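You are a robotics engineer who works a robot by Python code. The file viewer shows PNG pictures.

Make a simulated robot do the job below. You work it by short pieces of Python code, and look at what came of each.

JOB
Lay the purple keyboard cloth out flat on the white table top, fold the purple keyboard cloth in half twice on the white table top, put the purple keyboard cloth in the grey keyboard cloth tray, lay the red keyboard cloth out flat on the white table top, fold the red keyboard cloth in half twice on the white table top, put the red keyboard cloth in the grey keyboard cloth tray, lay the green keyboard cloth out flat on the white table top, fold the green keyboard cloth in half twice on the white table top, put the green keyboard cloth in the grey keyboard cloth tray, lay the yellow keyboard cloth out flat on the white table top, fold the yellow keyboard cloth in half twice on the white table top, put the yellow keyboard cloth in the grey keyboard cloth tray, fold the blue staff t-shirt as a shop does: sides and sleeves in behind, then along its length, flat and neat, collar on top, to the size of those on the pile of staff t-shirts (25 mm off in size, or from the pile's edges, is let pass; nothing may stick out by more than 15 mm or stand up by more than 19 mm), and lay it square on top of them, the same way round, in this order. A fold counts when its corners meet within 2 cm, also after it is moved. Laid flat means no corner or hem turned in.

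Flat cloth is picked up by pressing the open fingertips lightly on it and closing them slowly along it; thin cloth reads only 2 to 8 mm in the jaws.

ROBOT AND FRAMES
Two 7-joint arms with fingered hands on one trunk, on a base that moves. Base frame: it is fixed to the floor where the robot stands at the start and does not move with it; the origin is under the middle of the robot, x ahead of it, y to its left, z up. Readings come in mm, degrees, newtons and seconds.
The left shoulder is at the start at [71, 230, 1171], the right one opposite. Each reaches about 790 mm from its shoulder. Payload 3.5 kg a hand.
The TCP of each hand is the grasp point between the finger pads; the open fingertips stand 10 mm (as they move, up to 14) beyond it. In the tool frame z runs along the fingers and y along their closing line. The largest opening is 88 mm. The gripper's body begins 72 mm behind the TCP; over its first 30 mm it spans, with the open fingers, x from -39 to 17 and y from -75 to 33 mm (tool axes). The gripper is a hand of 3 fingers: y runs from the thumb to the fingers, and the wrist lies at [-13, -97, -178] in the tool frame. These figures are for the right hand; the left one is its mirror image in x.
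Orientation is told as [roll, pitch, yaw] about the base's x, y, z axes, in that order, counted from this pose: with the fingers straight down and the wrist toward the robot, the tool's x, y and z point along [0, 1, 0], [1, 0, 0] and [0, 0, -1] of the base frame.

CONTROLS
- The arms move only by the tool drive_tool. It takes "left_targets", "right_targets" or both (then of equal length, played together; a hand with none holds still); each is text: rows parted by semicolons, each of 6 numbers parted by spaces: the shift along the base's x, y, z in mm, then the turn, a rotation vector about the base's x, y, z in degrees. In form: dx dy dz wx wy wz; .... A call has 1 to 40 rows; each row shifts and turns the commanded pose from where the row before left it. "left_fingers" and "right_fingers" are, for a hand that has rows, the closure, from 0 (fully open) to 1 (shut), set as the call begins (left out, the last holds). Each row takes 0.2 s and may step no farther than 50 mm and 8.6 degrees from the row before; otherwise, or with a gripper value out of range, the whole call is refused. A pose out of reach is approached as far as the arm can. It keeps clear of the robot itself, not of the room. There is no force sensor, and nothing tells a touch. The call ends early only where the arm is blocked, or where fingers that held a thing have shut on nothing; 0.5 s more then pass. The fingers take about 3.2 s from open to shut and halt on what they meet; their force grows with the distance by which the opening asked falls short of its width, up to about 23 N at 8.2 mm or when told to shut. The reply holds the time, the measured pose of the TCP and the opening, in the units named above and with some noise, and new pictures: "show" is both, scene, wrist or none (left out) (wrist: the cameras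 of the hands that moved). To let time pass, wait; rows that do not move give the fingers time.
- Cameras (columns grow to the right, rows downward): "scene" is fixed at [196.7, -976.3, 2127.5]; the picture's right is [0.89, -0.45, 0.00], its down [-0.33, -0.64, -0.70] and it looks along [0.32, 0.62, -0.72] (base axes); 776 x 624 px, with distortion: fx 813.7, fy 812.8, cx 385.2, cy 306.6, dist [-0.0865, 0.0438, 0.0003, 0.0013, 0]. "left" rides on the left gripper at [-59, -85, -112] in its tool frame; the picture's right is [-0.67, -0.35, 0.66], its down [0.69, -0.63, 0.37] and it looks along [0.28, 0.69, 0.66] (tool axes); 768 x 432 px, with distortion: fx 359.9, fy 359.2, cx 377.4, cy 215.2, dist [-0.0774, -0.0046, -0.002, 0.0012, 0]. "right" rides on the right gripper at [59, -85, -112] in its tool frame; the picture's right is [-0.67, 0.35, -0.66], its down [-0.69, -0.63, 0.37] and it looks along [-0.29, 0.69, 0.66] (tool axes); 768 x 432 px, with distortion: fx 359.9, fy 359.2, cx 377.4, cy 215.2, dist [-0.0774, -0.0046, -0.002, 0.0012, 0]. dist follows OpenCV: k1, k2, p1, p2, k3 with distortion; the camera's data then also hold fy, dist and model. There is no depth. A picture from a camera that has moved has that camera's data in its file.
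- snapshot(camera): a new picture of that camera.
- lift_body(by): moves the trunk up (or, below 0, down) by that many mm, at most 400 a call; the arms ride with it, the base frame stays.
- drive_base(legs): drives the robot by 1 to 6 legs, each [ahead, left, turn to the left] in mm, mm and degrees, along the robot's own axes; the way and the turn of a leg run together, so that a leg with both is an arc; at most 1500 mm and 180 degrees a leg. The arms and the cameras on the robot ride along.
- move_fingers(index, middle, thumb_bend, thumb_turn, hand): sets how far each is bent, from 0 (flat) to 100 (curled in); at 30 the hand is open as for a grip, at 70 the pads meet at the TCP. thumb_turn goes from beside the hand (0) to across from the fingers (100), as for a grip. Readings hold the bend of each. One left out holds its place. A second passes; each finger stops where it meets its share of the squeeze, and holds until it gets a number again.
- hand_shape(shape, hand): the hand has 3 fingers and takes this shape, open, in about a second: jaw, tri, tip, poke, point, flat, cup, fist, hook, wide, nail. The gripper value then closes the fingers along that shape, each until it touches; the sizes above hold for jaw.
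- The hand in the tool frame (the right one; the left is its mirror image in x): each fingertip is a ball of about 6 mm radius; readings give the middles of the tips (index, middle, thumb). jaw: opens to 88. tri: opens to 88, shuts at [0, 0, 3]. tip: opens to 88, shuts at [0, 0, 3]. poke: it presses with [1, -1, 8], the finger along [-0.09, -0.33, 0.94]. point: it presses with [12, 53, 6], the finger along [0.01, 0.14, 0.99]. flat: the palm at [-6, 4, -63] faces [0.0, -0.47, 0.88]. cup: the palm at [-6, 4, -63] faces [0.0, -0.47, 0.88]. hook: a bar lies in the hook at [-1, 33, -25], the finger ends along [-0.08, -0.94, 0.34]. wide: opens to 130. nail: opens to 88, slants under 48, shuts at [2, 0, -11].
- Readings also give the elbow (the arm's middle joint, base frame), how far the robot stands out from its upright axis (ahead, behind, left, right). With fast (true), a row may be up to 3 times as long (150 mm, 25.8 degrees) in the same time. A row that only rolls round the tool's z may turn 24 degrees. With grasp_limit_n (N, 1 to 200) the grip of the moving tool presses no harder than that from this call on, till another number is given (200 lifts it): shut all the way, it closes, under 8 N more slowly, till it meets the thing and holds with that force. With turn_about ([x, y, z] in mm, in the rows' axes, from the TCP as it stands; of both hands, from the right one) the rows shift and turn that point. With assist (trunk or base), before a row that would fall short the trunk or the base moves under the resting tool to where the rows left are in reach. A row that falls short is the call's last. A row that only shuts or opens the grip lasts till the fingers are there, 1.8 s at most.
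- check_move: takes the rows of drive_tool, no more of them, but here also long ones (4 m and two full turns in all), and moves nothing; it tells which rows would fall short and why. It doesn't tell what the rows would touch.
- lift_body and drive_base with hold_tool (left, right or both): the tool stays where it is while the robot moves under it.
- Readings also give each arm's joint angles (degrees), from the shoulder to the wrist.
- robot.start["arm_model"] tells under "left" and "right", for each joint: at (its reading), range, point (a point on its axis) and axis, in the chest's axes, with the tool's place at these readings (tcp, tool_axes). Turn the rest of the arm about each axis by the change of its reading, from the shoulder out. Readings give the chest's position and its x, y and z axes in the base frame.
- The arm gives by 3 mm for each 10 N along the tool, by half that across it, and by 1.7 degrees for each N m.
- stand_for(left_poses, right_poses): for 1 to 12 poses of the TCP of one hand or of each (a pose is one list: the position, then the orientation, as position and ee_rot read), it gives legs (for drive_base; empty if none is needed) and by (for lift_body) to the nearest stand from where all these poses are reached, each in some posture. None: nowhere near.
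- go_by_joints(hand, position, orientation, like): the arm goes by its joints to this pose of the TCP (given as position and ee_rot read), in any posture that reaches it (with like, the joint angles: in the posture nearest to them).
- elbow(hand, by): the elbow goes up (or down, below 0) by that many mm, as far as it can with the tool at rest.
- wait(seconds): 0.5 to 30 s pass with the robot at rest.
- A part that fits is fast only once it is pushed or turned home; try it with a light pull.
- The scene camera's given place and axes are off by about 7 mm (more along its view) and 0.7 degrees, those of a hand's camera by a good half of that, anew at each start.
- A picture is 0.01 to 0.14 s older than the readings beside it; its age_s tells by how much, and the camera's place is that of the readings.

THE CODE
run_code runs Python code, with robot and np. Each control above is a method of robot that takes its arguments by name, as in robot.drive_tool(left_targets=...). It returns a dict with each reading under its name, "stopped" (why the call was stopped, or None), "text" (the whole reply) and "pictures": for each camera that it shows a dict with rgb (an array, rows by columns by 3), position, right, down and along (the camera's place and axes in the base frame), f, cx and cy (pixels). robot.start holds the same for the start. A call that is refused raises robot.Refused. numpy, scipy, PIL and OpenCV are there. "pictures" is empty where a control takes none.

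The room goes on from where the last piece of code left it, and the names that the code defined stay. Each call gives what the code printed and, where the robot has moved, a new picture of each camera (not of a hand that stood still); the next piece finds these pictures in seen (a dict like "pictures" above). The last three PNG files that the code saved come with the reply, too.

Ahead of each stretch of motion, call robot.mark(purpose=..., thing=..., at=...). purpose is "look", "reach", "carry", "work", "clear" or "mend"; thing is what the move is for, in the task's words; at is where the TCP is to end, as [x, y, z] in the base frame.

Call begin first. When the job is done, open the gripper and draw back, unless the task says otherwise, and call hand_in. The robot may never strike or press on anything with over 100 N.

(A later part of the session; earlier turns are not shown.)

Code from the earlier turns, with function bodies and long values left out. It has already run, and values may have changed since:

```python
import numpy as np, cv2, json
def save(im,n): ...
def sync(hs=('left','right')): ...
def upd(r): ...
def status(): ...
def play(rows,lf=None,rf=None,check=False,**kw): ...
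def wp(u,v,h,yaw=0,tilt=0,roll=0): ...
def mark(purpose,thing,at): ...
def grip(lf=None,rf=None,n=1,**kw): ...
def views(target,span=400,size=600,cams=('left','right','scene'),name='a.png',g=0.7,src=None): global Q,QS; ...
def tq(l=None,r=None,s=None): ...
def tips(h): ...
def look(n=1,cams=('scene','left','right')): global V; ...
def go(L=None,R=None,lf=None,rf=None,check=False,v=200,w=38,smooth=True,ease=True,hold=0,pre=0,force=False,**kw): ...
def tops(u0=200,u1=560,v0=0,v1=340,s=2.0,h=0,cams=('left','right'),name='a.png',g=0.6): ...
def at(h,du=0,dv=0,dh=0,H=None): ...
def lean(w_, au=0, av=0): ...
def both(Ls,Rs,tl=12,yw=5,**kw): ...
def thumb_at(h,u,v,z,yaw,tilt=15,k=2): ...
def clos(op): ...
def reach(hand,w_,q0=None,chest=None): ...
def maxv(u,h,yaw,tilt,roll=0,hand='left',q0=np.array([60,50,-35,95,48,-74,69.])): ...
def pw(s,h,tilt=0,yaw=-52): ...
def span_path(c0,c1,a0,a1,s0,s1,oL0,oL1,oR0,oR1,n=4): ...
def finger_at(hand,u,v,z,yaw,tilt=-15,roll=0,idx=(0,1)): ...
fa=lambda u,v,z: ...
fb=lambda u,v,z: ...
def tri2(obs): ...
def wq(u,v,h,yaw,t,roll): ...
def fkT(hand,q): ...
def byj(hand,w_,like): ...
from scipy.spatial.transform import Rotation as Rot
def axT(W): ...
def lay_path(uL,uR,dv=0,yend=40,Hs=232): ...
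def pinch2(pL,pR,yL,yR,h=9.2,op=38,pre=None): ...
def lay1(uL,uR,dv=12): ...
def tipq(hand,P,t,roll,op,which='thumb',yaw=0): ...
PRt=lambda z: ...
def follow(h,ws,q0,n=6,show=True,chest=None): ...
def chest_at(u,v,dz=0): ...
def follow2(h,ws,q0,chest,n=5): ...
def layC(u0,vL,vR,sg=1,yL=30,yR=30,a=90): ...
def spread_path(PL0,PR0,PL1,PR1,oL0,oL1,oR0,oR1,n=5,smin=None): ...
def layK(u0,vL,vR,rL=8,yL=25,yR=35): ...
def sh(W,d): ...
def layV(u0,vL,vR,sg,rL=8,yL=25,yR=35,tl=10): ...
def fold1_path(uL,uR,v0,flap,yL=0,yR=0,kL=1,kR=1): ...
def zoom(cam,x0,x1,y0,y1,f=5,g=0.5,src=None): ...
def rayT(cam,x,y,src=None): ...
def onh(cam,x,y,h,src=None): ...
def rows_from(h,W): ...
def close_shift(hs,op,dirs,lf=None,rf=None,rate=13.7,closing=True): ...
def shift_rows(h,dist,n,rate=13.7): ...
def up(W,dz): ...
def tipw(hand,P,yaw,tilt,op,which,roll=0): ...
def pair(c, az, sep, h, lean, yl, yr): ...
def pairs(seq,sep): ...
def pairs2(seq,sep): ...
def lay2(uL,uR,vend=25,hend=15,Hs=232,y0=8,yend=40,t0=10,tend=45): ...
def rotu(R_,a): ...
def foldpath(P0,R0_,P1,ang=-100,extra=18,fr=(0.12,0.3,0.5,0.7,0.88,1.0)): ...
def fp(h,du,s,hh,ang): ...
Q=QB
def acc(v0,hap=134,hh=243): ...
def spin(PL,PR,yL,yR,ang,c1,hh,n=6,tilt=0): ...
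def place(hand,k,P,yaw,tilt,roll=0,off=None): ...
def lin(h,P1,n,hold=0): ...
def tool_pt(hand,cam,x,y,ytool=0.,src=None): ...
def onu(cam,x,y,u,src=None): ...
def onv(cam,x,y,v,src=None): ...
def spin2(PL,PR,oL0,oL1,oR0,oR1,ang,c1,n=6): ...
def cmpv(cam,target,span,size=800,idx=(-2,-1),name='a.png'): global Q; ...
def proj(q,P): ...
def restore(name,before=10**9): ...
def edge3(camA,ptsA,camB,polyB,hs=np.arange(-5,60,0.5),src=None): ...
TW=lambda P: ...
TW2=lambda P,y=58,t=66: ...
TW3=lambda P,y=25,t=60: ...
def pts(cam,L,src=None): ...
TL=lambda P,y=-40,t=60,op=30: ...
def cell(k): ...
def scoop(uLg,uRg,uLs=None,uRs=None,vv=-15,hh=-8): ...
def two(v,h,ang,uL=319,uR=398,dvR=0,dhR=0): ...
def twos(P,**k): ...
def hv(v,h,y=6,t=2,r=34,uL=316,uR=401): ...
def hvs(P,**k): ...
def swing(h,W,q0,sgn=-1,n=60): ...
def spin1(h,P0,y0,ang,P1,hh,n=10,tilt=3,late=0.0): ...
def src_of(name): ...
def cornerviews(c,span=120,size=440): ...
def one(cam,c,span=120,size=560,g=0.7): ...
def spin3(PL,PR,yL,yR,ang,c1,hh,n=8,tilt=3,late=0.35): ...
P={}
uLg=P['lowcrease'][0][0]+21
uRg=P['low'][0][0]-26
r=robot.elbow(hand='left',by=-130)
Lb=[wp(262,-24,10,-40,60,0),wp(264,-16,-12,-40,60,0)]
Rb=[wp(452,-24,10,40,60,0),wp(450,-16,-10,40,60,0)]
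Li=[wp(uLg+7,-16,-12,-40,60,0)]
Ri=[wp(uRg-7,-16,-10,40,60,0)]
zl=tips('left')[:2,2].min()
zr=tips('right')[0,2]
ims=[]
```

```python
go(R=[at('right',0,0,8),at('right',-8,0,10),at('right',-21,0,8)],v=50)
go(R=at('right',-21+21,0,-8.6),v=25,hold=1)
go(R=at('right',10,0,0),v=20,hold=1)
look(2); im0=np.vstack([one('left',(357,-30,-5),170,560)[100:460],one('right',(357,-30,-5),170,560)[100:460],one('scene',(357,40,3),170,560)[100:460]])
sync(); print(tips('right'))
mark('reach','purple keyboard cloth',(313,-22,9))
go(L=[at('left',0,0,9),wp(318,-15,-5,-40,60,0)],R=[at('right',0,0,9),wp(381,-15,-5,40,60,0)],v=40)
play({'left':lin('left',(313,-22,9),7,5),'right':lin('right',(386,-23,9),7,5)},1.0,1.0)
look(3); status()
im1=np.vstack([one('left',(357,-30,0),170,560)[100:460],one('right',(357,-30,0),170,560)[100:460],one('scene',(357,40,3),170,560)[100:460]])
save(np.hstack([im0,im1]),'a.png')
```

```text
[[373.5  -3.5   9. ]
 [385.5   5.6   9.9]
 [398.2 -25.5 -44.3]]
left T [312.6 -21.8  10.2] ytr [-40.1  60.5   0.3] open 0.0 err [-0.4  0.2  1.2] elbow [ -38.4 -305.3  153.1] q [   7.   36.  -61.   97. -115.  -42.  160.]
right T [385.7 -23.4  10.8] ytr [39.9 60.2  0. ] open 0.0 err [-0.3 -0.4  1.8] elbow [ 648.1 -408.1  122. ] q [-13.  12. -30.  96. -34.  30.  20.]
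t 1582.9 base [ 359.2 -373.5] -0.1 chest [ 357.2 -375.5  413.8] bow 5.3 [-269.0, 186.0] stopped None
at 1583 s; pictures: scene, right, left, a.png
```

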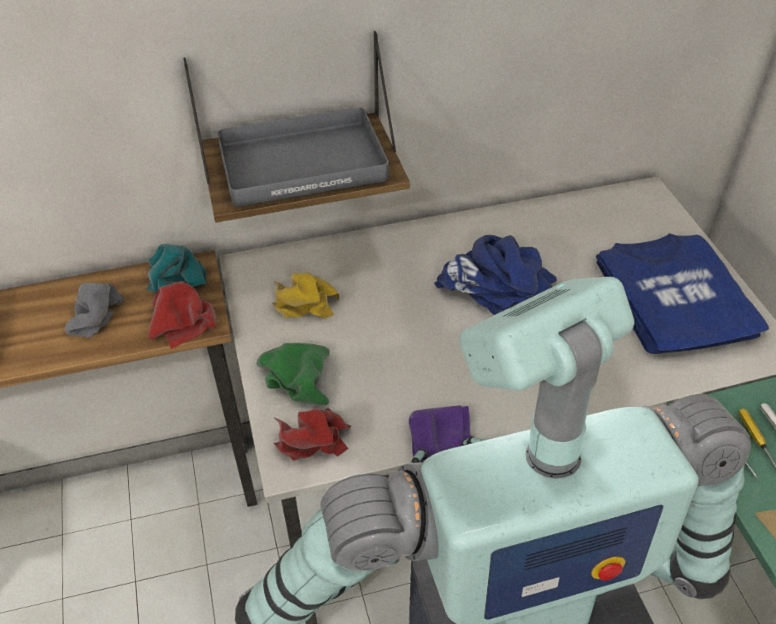

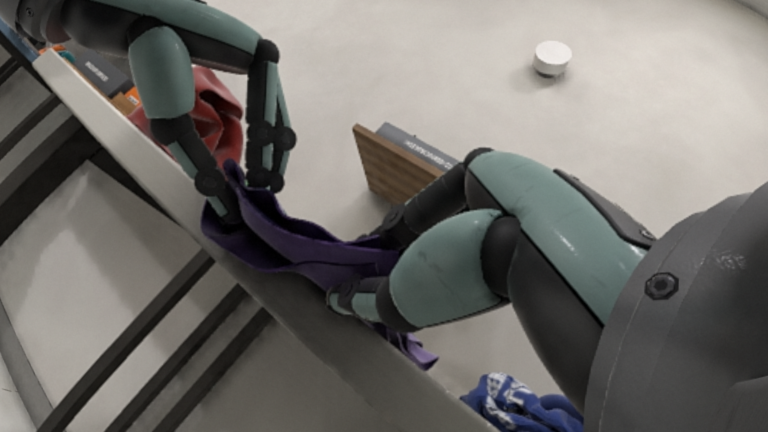

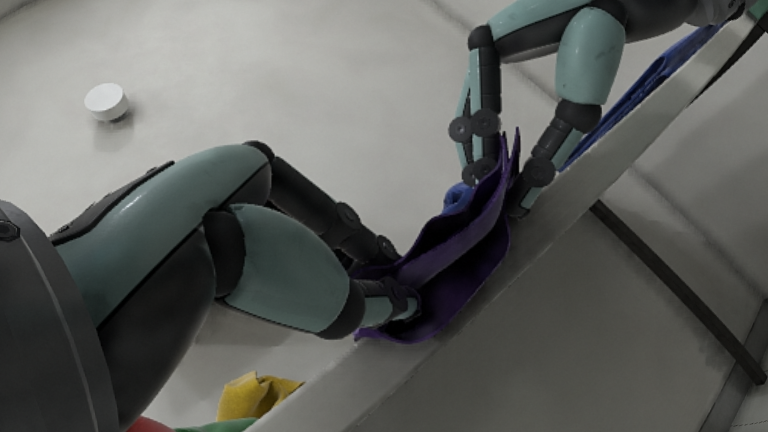

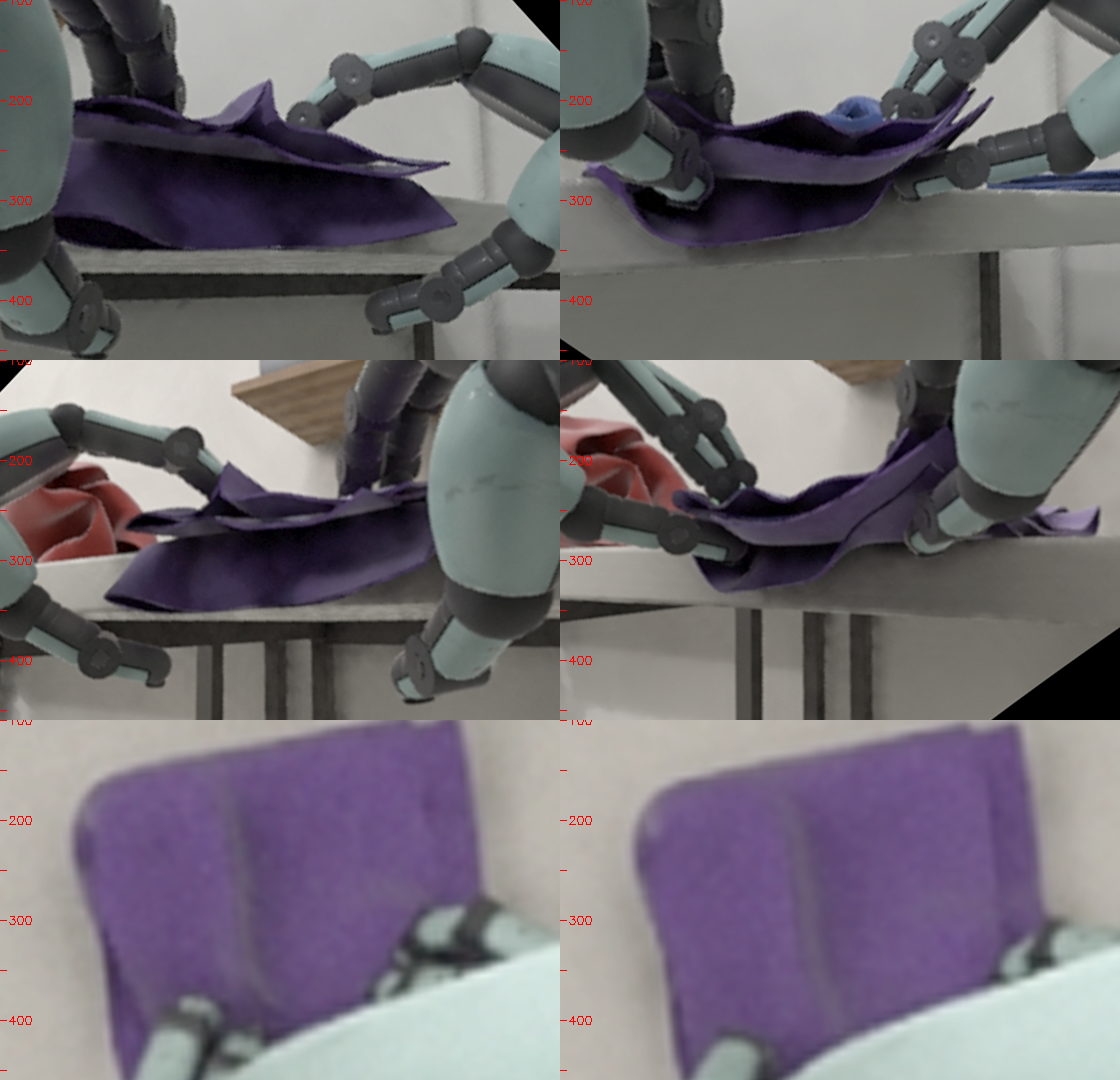

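```python
mark('mend','purple keyboard cloth',(262,-28,-4))
go(L=at('left',0,-12,2),R=at('right',0,-12,2),v=40)
grip(lf=clos(16))
go(L=[at('left',-12,-14,5),at('left',-30,-28,8)],v=60)
go(L=[wp(262,-50,8,-40,62,0),wp(256,-24,-4,-40,64,0)],lf=clos(64),v=60,hold=3)
look(3); status(); print(tips('left'))
views((320,-40,-5),170,800,cams=('left','right'),name='c.png')
```

```text
left T [255.8 -23.8  -4.7] ytr [-40.3  64.    0.3] open 63.8 err [-0.2  0.2 -0.7] elbow [ -70.6 -273.2  181. ] q [  14.   44.  -72.   91. -107.  -62.  172.]
right T [386.  -35.1  10.8] ytr [39.9 59.9 -0. ] open 0.0 err [ 0.  -0.1 -0.2] elbow [ 649.4 -419.1  124. ] q [-15.  13. -30.  97. -35.  30.  20.]
t 1588.7 base [ 359.2 -373.5] -0.1 chest [ 356.9 -374.9  413.2] bow 5.3 [-269.0, 186.0] stopped None
[[273.  -11.5  27.6]
 [261.   -3.4  28. ]
 [245.3 -35.2 -40.2]]
at 1589 s; pictures: scene, right, left, c.png
```

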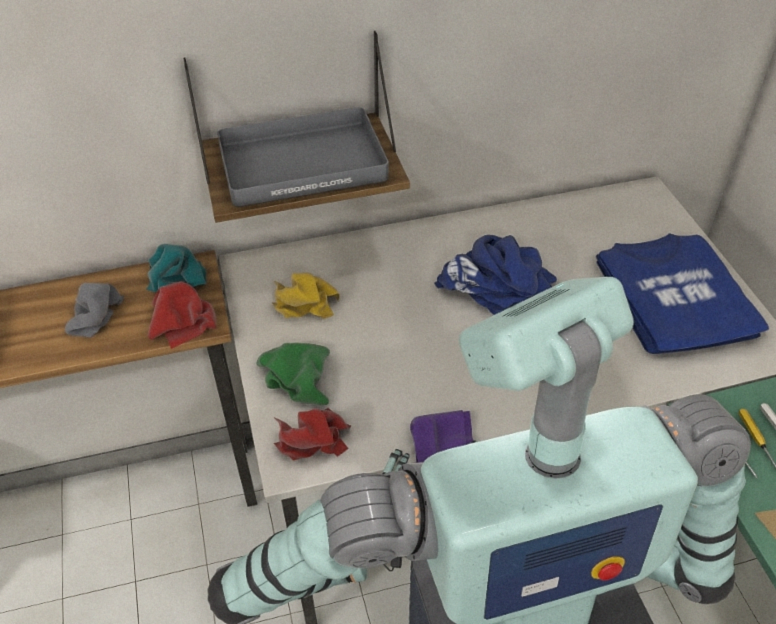

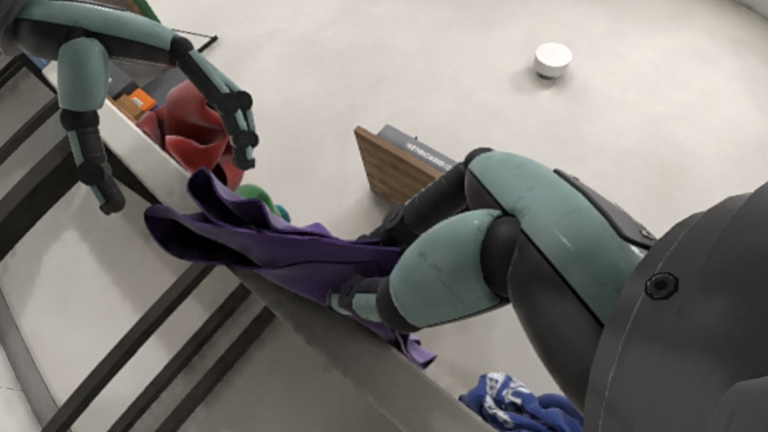

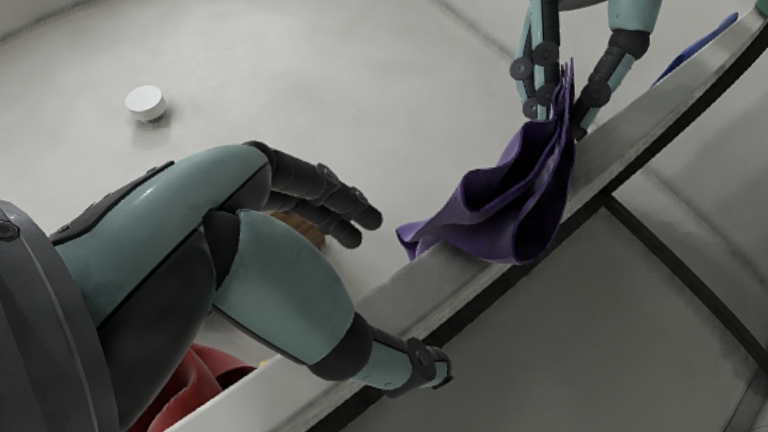

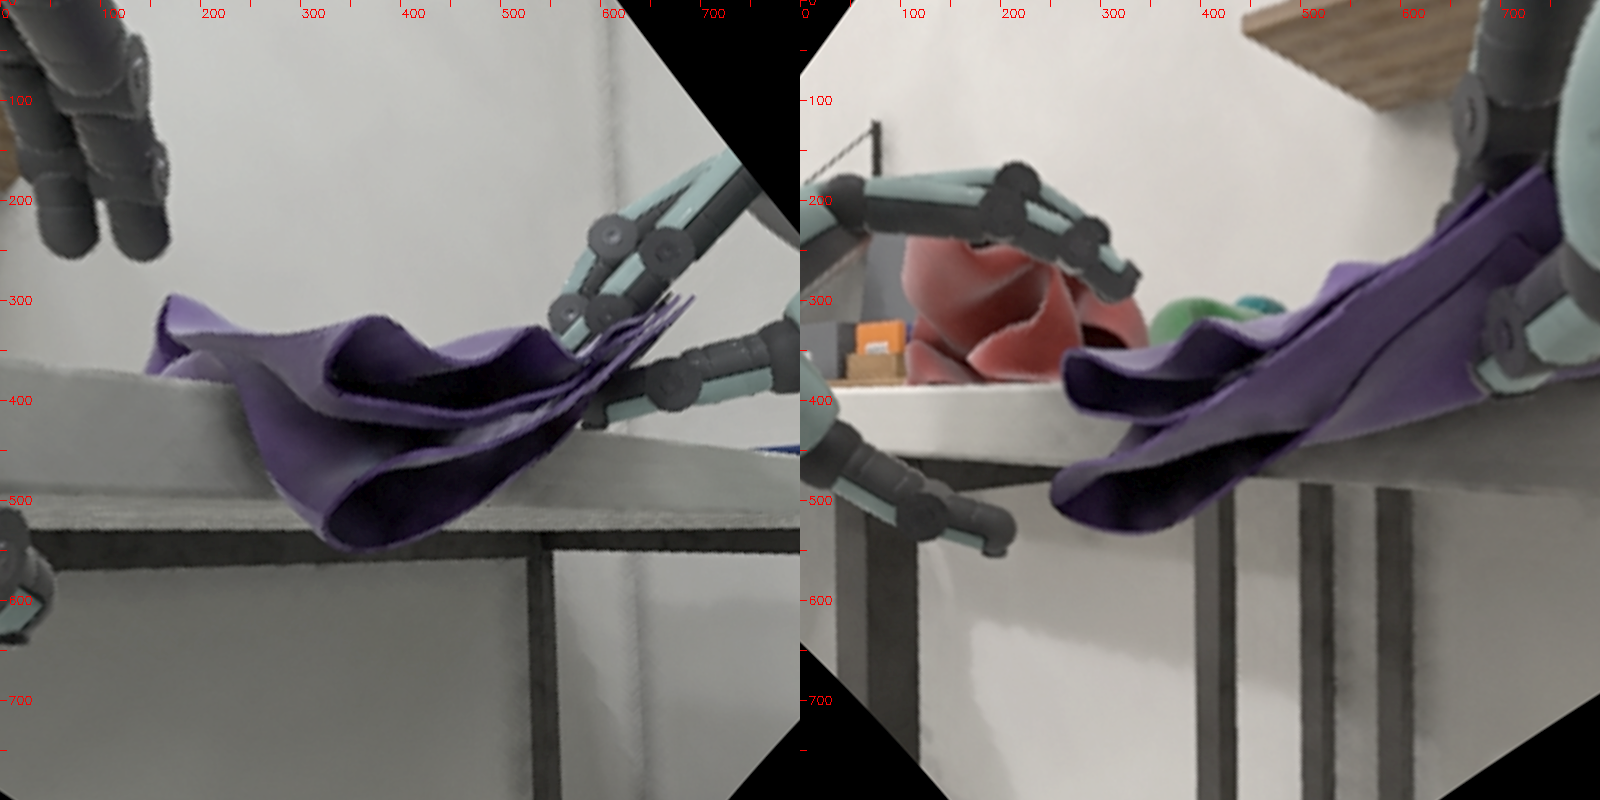

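```python
a=tq(l=(325,520),r=(252,495)); b=tq(l=(325,372),r=(263,378)); c=tq(l=(360,549),r=(330,533)); print(a,b,c)
uL=(a[0][0]+b[0][0])/2+20
mark('mend','purple keyboard cloth',(uL,-32,4))
go(L=[wp(275,-16,-7,-40,64,0),wp(uL+6,-16,-7,-40,64,0)],v=60)
go(L=wp(uL+4,-18,3,-40,64,0),v=30,hold=1)
look(2); im0=np.vstack([one('left',(330,-35,-5),170,640)[120:520],one('right',(330,-35,-5),170,640)[120:520]])
print(tips('left'))
save(im0,'a.png')
```

```text
(array([290.5, -55.2, -28.3]), [2.4, 2.4]) (array([292. , -52.8,  -2.2]), [2.1, 2.1]) (array([305.2, -45.8, -35. ]), [0.9, 0.9])
[[332.6  -5.8  35.2]
 [320.5   2.3  35.7]
 [304.8 -29.5 -32.5]]
at 1591 s; pictures: scene, left, a.png
```

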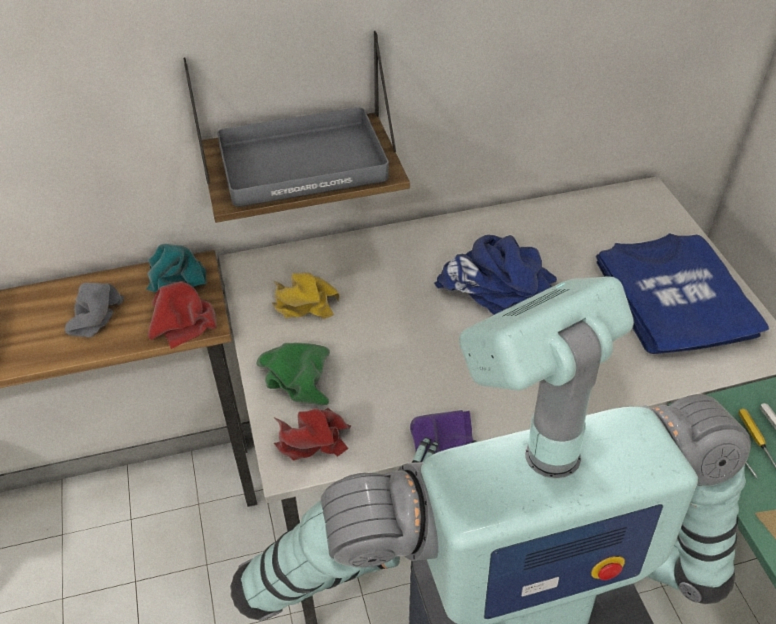

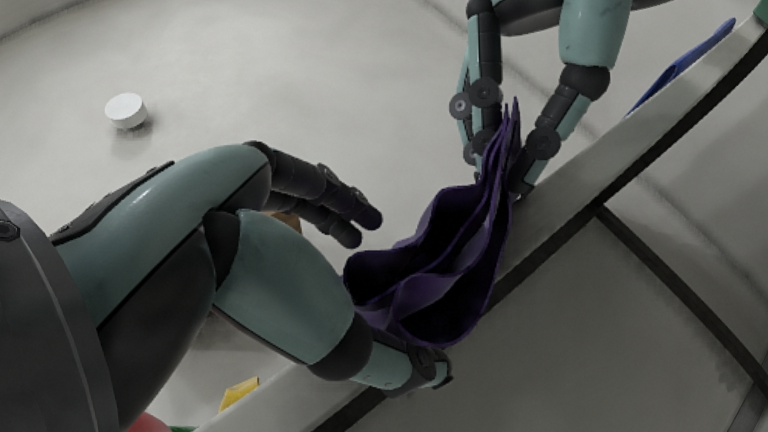

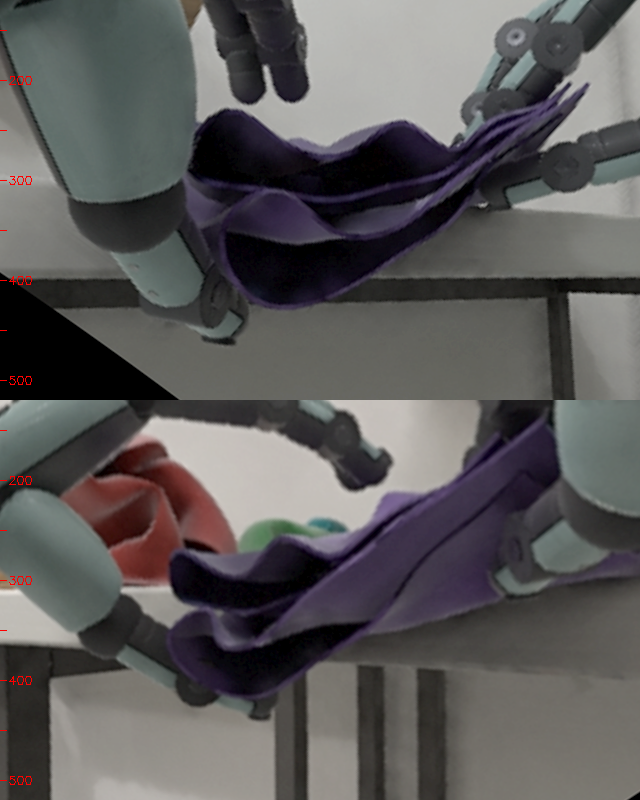

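```python
play({'left':lin('left',(308,-33,10),10,4)},1.0,None)
look(2); im0=np.vstack([one('left',(350,-35,5),170,560)[100:460],one('right',(350,-35,5),170,560)[100:460],one('scene',(357,40,3),170,560)[100:460]])
save(im0,'a.png'); status()
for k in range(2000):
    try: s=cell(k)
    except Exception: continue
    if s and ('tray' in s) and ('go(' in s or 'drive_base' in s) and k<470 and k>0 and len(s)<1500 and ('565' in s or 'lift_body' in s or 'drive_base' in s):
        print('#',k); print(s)
```

```text
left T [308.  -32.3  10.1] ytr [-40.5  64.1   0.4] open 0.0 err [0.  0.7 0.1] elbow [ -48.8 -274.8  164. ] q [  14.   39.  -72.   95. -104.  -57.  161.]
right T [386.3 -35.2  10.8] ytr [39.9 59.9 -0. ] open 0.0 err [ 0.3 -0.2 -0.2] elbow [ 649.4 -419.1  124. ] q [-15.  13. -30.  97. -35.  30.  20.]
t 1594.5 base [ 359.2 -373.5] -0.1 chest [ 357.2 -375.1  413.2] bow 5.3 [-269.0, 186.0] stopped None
at 1595 s; pictures: scene, left, a.png
```

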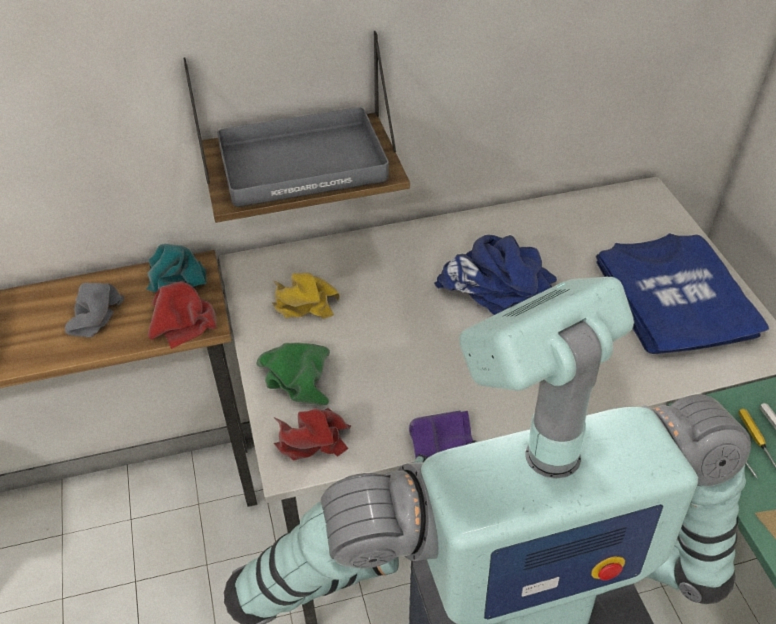

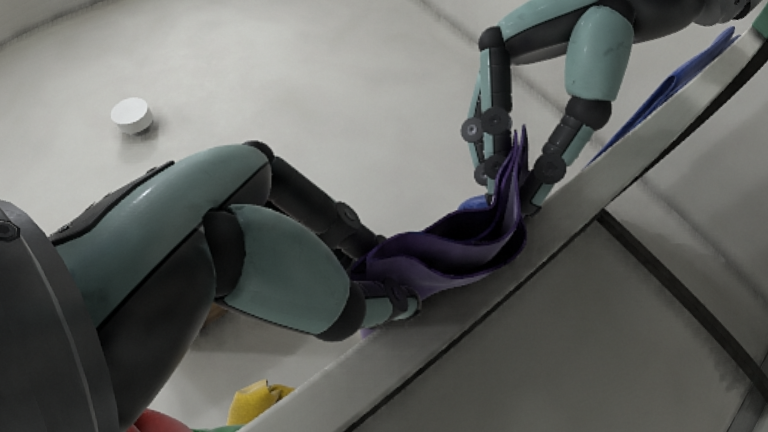

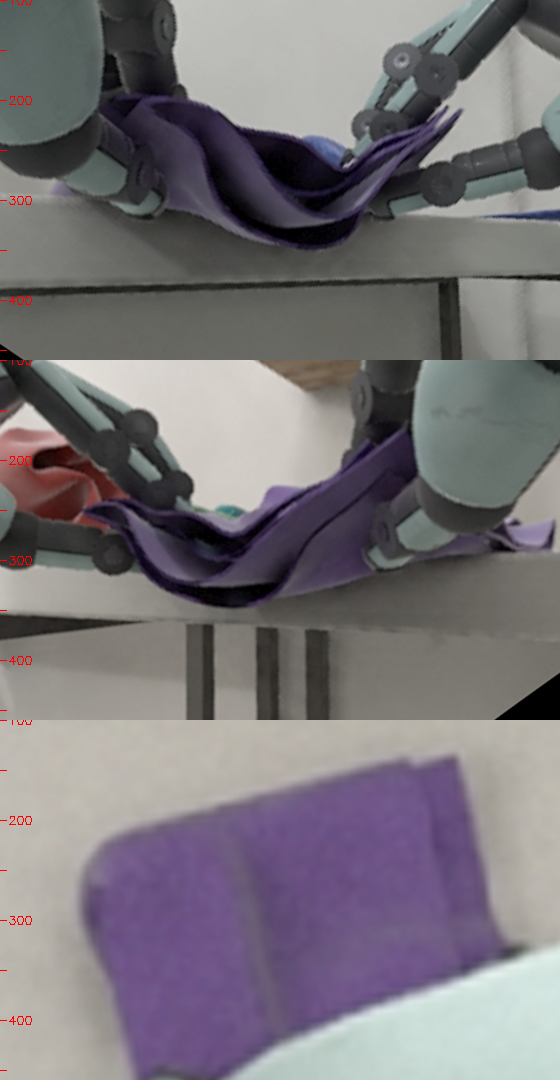

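```python
def hp(v,h,t,y=28,uc=347,sep=86,r=0): return wp(uc-sep/2,v,h,-y,t,-r),wp(uc+sep/2,v,h,y,t,r)
def hps(P,**k):
    W=[hp(*p,**k) for p in P]; return [a for a,b in W],[b for a,b in W]
sync()
L,R=hps([(-25,35,56,38),(10,100,45,34),(55,180,38,30),(95,290,36,28),(120,400,38,28)])
mark('carry','purple keyboard cloth',(315,503,372))
if go(L=L,R=R,check=True):
    go(L=L,R=R,v=150)
    r=robot.lift_body(by=135); upd(r); sync(); status()
    look(3)
    views((347,135,480),260,600,cams=('left','right','scene'),name='c.png')
    for b in ([(565,535,40),(565,465,38),(503,372,25)],):
        L,R=hps(b,uc=272,y=25) if False else hps([(*p,25) for p in b],uc=272)
        def o2(W):
            return [*W[0].round(1),*Rot.from_matrix(W[1]@np.array([[0,1,0],[1,0,0],[0,0,-1]]).T).as_euler('xyz',degrees=True).round(1)]
        print(robot.stand_for(left_poses=[o2(w) for w in L],right_poses=[o2(w) for w in R])['text'])
```

```text
12 rows: every row is in reach
left T [305.8 119.6 533.5] ytr [-28.1  38.2  -0.3] open 0.0 err [0. 0. 0.] elbow [ -38.4 -100.   478. ] q [ 58.  45. -35. 126.  53. -81.  74.]
right T [388.4 119.9 534.6] ytr [28.3 38.3 -0.3] open 0.0 err [0. 0. 0.] elbow [664.3 -99.2 397. ] q [ 50.  23. -21. 124.  51. -96.  59.]
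t 1601.1 base [ 359.2 -373.5] -0.1 chest [ 357.2 -398.3  550.6] bow 0.6 [-404.0, 51.0] stopped None
legs: [[225.0, 75.0, 0.0]]
by: -200.0
at 1602 s; pictures: scene, right, left, c.png
```

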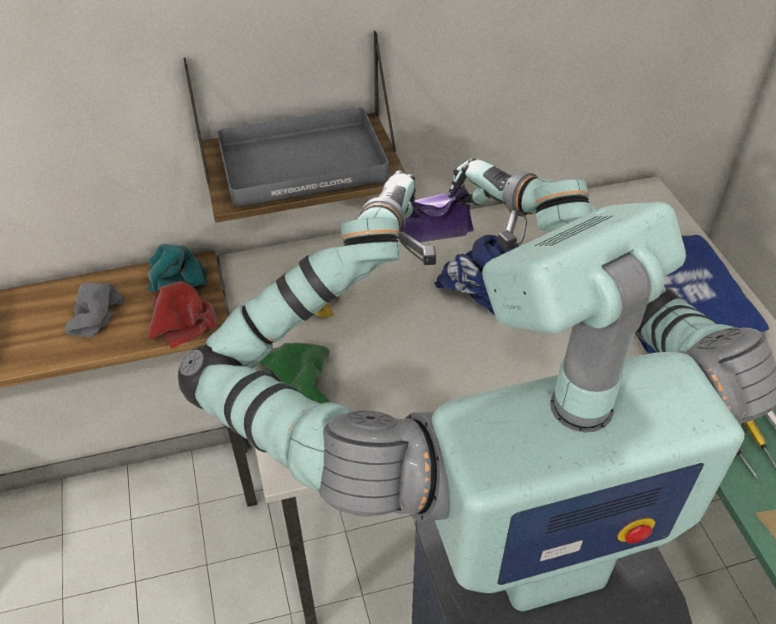

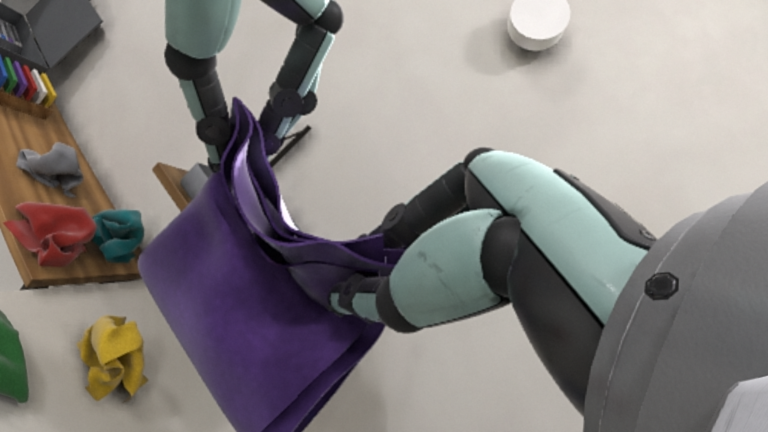

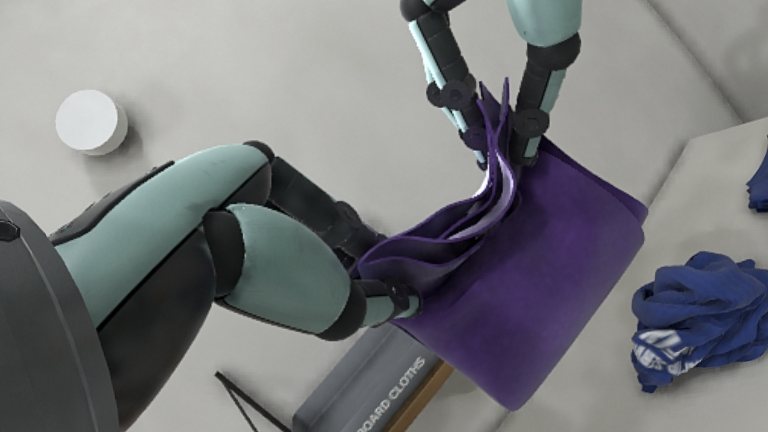

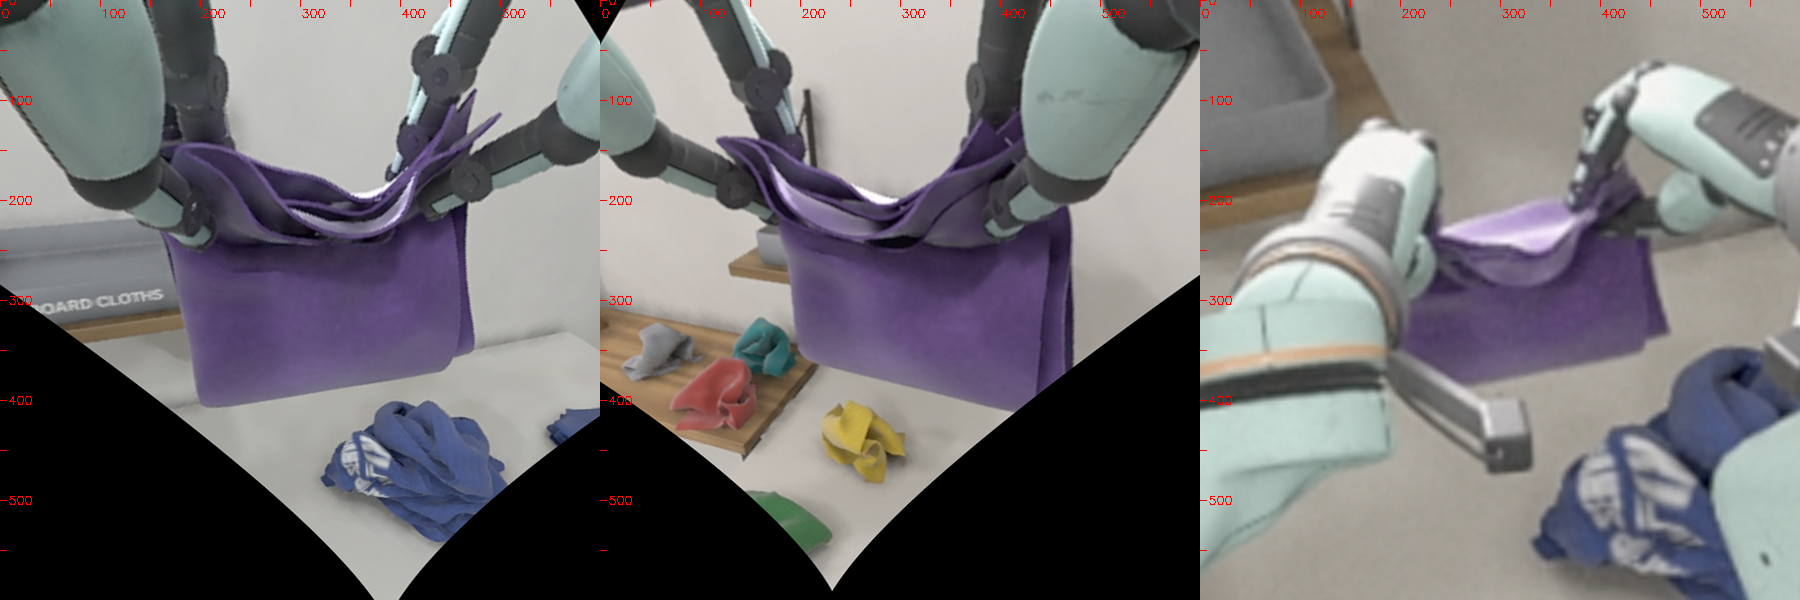

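```python
print(tq(l=(202,403),r=(200,355)),tq(l=(450,365),r=(437,412)))
r=robot.drive_base(legs=[[192,36,0]]); upd(r); sync(); status()
L,R=hps([(430,535,40,28),(560,520,42,28),(565,470,40,28),(545,430,35,26),(520,392,29,25),(503,372,25,25)],uc=272,sep=90)
ok=go(L=L,R=R,check=True)
if ok:
    go(L=L[:2],R=R[:2],v=170,hold=3)
    look(3); status()
    views((272,570,400),330,800,cams=('left','right'),name='c.png')
```

```text
(array([300.1, 123.9, 446.2]), [1.6, 1.6]) (array([409.4, 109.9, 452.4]), [2.6, 2.6])
left T [270.8 310.  533.2] ytr [-28.1  38.1  -0.4] open 0.0 err [0. 0. 0.] elbow [-73.7  88.8 478. ] q [ 58.  46. -35. 126.  53. -81.  74.]
right T [353.6 310.1 534.3] ytr [28.2 38.   0.1] open 0.0 err [0. 0. 0.] elbow [630.2  88.7 398. ] q [ 50.  23. -21. 124.  52. -96.  59.]
t 1603.7 base [ 324.1 -184.1] -0.3 chest [ 321.7 -207.6  550.4] bow 0.7 [-404.0, 50.0] stopped None
12 rows: every row is in reach
left T [229.2 556.8 521.4] ytr [-28.   42.3  -0.2] open 0.0 err [ 2.2 -3.2  1.4] elbow [ 10.4 136.  526. ] q [ 74.  33. -42.  56.  69. -30.  13.]
right T [314.6 556.7 521.6] ytr [28.1 42.1  0.1] open 0.0 err [-2.4 -3.3  1.6] elbow [543.2 143.1 515. ] q [ 77.  14. -28.  46.  49. -35.  15.]
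t 1606.5 base [ 324.1 -184.3] -0.3 chest [ 321.5 -209.4  550.4] bow 0.6 [-404.0, 50.0] stopped None
at 1607 s; pictures: scene, right, left, c.png
```

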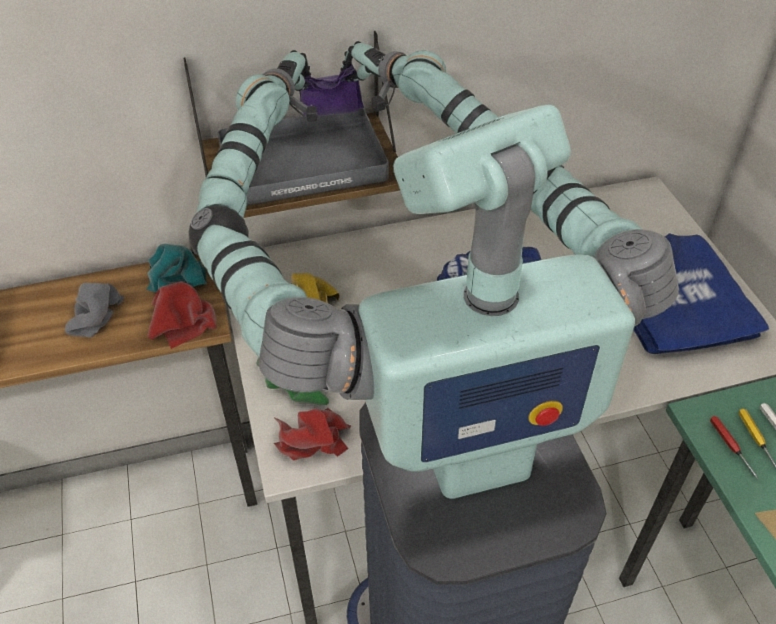

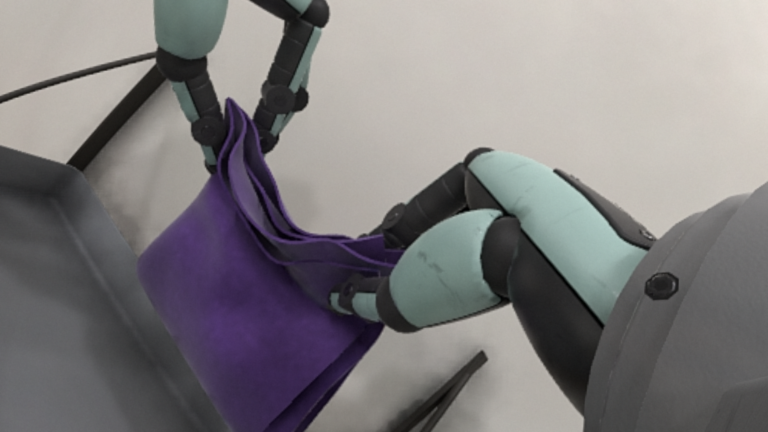

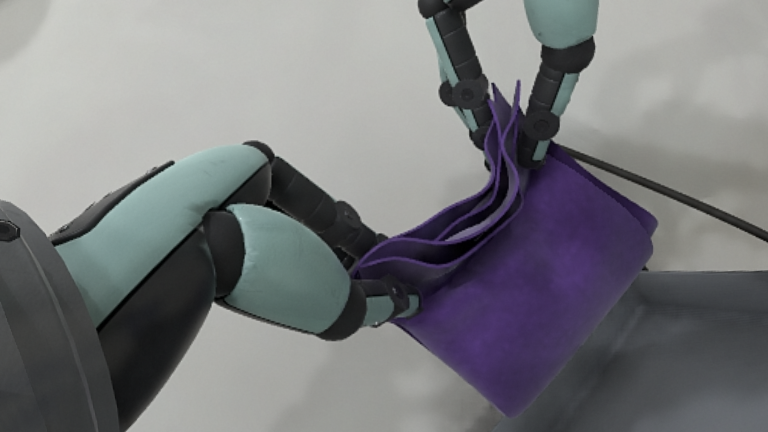

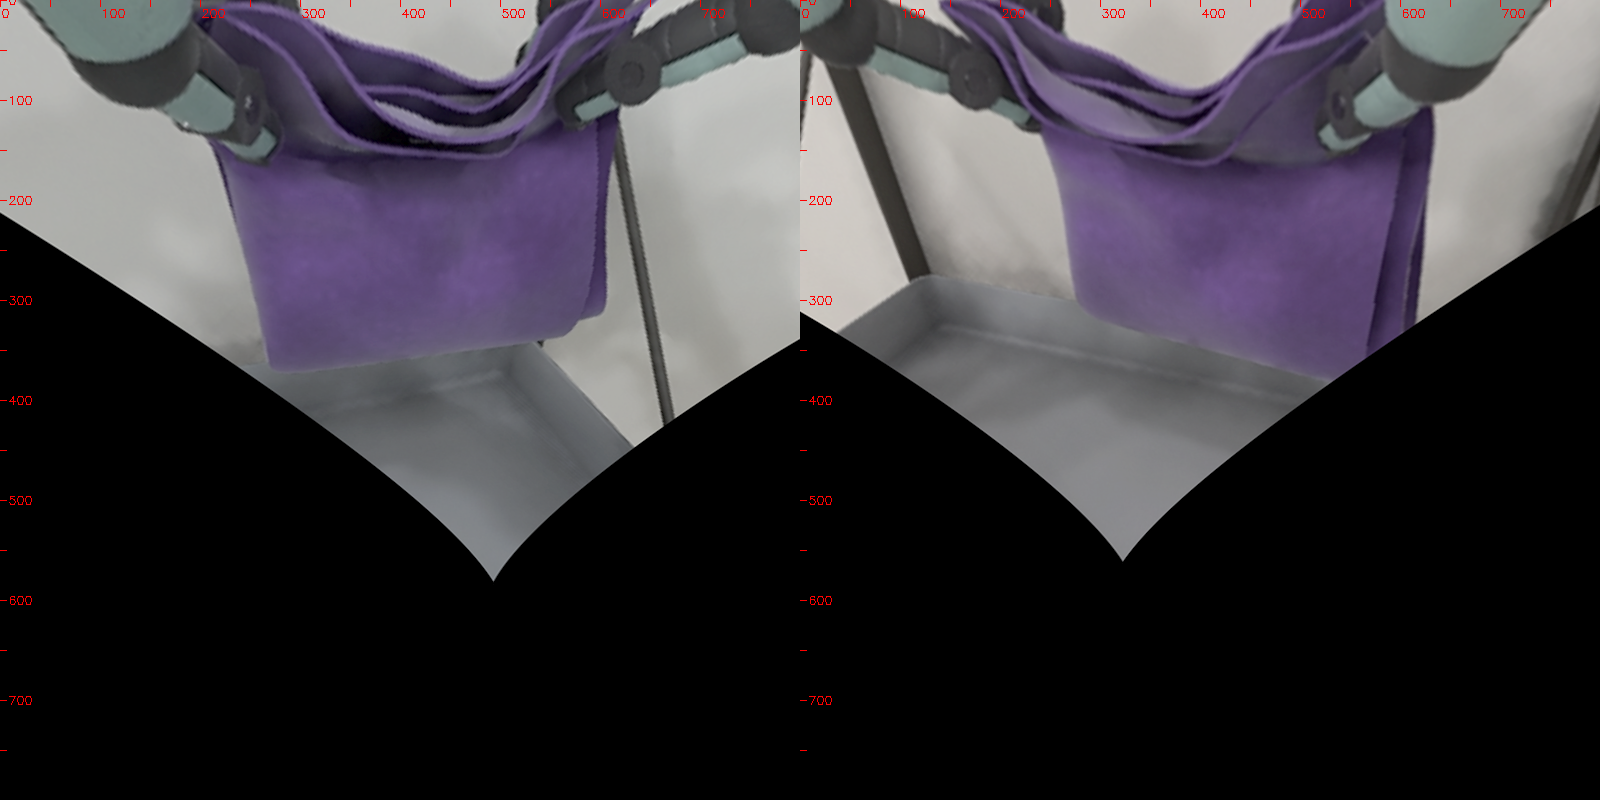

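```python
def trio(c,span,size=600,cams=('left','right','scene')): return np.hstack([one(k,c,span,size) for k in cams])
L,R=hps([(570,490,48,28),(576,458,52,28)],uc=272,sep=83)
L2,R2=hps([(568,438,50,28),(554,416,45,27),(540,398,38,26)],uc=272,sep=83)
if go(L=L+L2,R=R+R2,check=True):
    go(L=L,R=R,v=90); look(2); a=trio((272,575,390),260,560); status()
    go(L=L2,R=R2,v=60); look(3); b=trio((272,565,365),260,560); status()
    save(np.vstack([a,b]),'a.png')
```

```text
5 rows: every row is in reach
left T [229.5 575.3 458.7] ytr [-28.2  52.2   0. ] open 0.0 err [-1.  -0.7  0.7] elbow [ 14.5 135.8 514. ] q [ 74.  32. -63.  48.  81.   2.  -4.]
right T [313.  575.8 458.5] ytr [28.4 52.2 -0.3] open 0.0 err [-0.5 -0.2  0.5] elbow [534.  138.1 491. ] q [ 74.  12. -38.  35.  54.  -6.  -0.]
t 1608.1 base [ 324.1 -184.3] -0.3 chest [ 321.5 -208.8  550.1] bow 0.7 [-404.0, 50.0] stopped None
left T [231.  537.5 397.8] ytr [-25.9  37.9   0.1] open 0.0 err [ 0.5 -2.5 -0.2] elbow [ 21.4 112.8 437. ] q [ 59.  25. -31.  60.  50. -32.  14.]
right T [312.7 537.2 398. ] ytr [25.9 38.1 -0. ] open 0.0 err [-0.8 -2.8  0. ] elbow [529.3 116.7 433. ] q [ 63.   6. -19.  51.  32. -34.  14.]
t 1610.4 base [ 324.1 -184.3] -0.3 chest [ 321.6 -209.2  550. ] bow 0.6 [-404.0, 50.0] stopped None
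at 1611 s; pictures: scene, right, left, a.png
```

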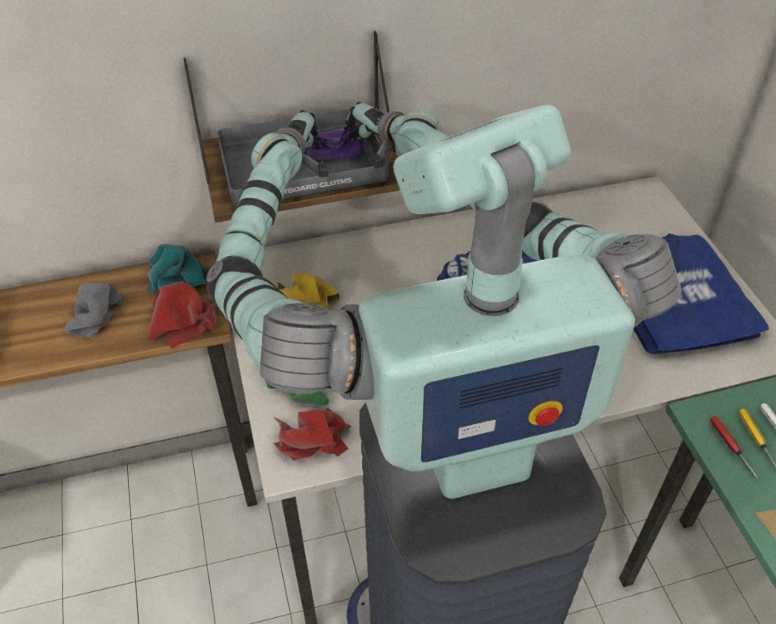

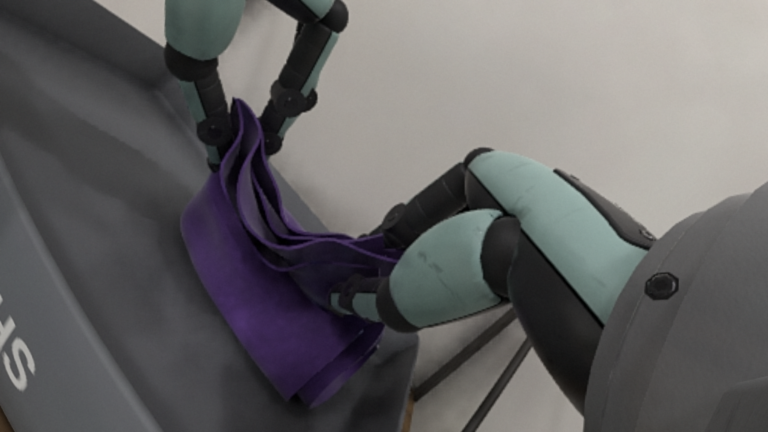

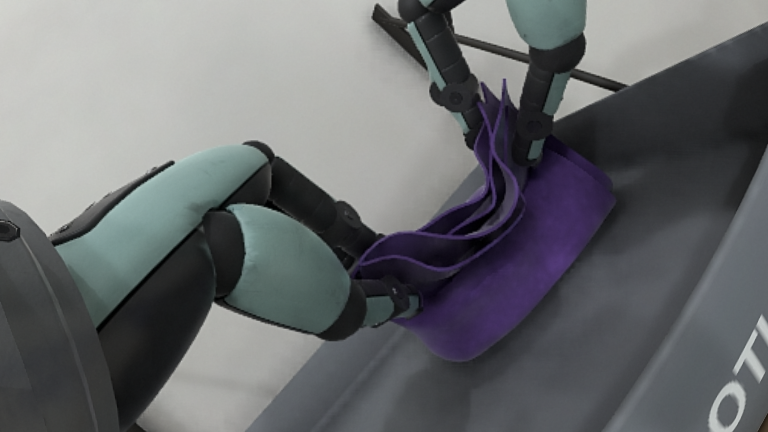

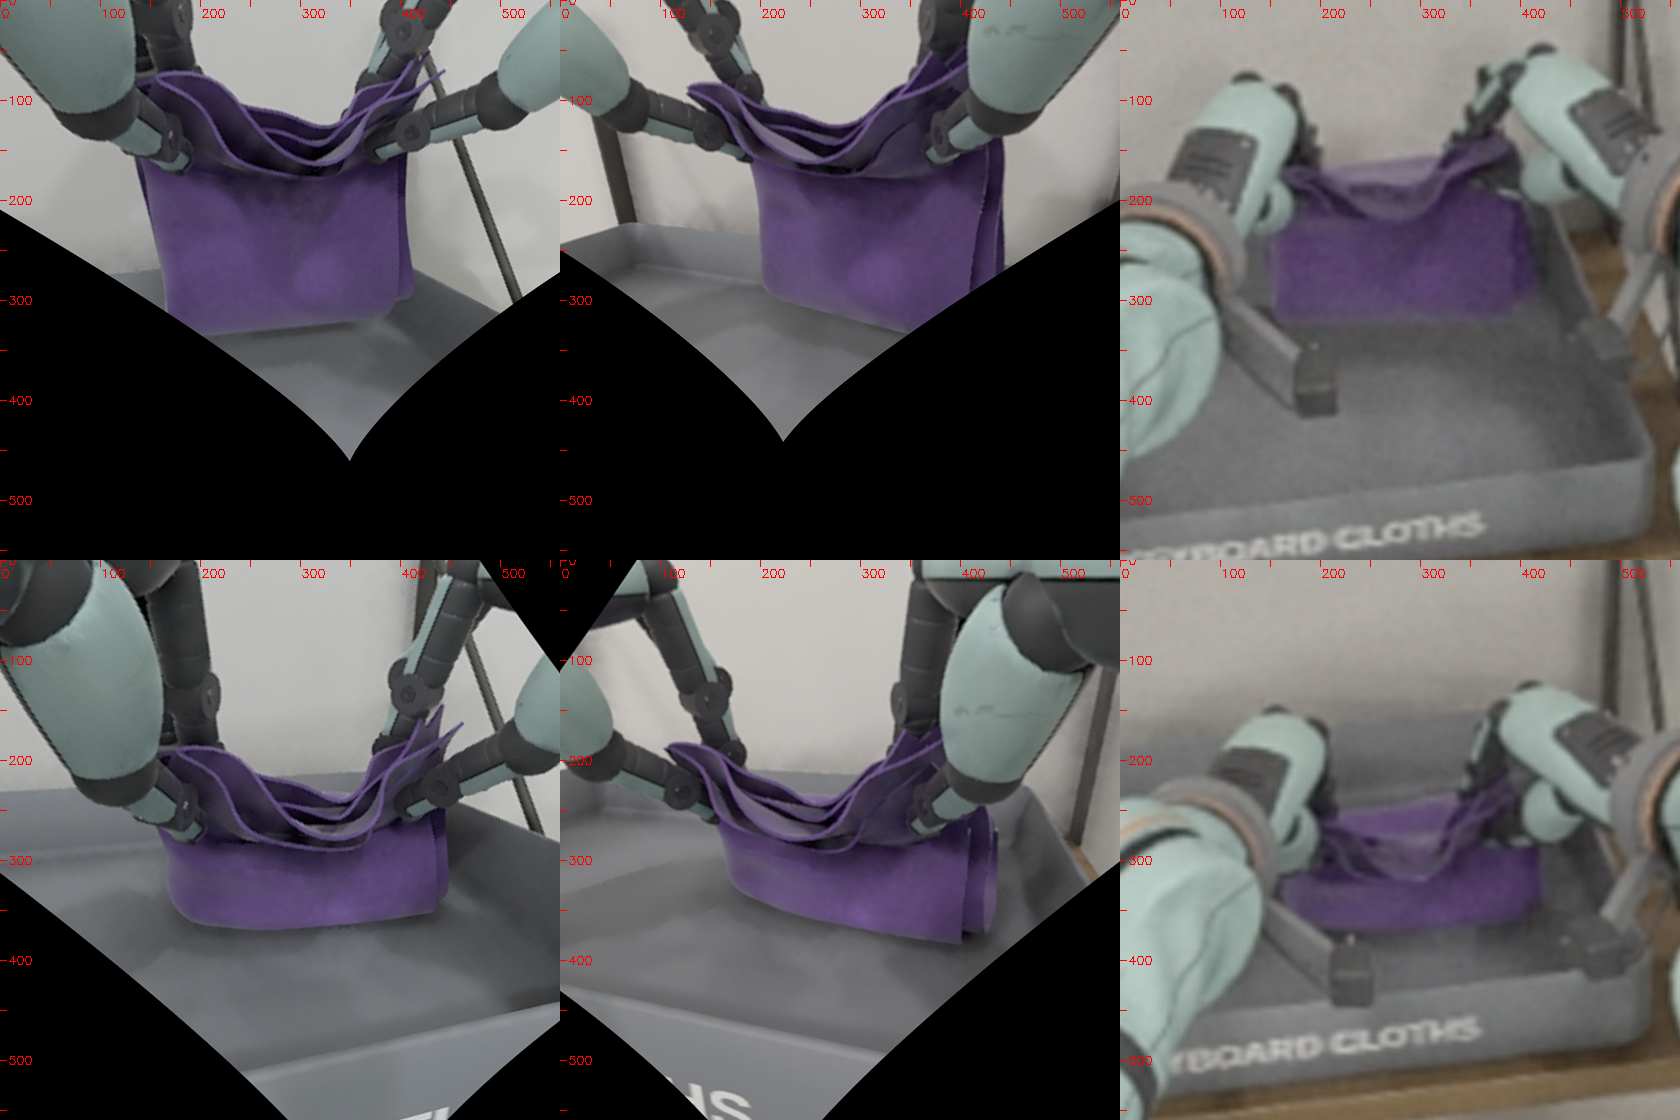

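```python
L2,R2=hps([(520,386,31,25),(502,374,25,25)],uc=272,sep=83)
go(L=L2,R=R2,v=50); look(4); status()
save(trio((272,540,350),260,590),'a.png')
tops(150,400,400,660,3,345,cams=['scene'],name='b.png')
```

```text
left T [231.6 498.7 374.8] ytr [-24.8  25.1  -0.3] open 0.0 err [ 1.1 -3.3  0.8] elbow [ 13. 109. 433.] q [ 57.  26. -31.  69.  53. -53.  26.]
right T [312.1 499.4 375. ] ytr [25.1 25.3  0. ] open 0.0 err [-1.4 -2.6  1. ] elbow [542.9 115.5 431. ] q [ 62.   9. -26.  59.  38. -54.  28.]
t 1612.4 base [ 324.1 -184.3] -0.3 chest [ 321.7 -209.3  550.9] bow 0.6 [-404.0, 50.0] stopped None
at 1612 s; pictures: scene, right, left, a.png, b.png
```

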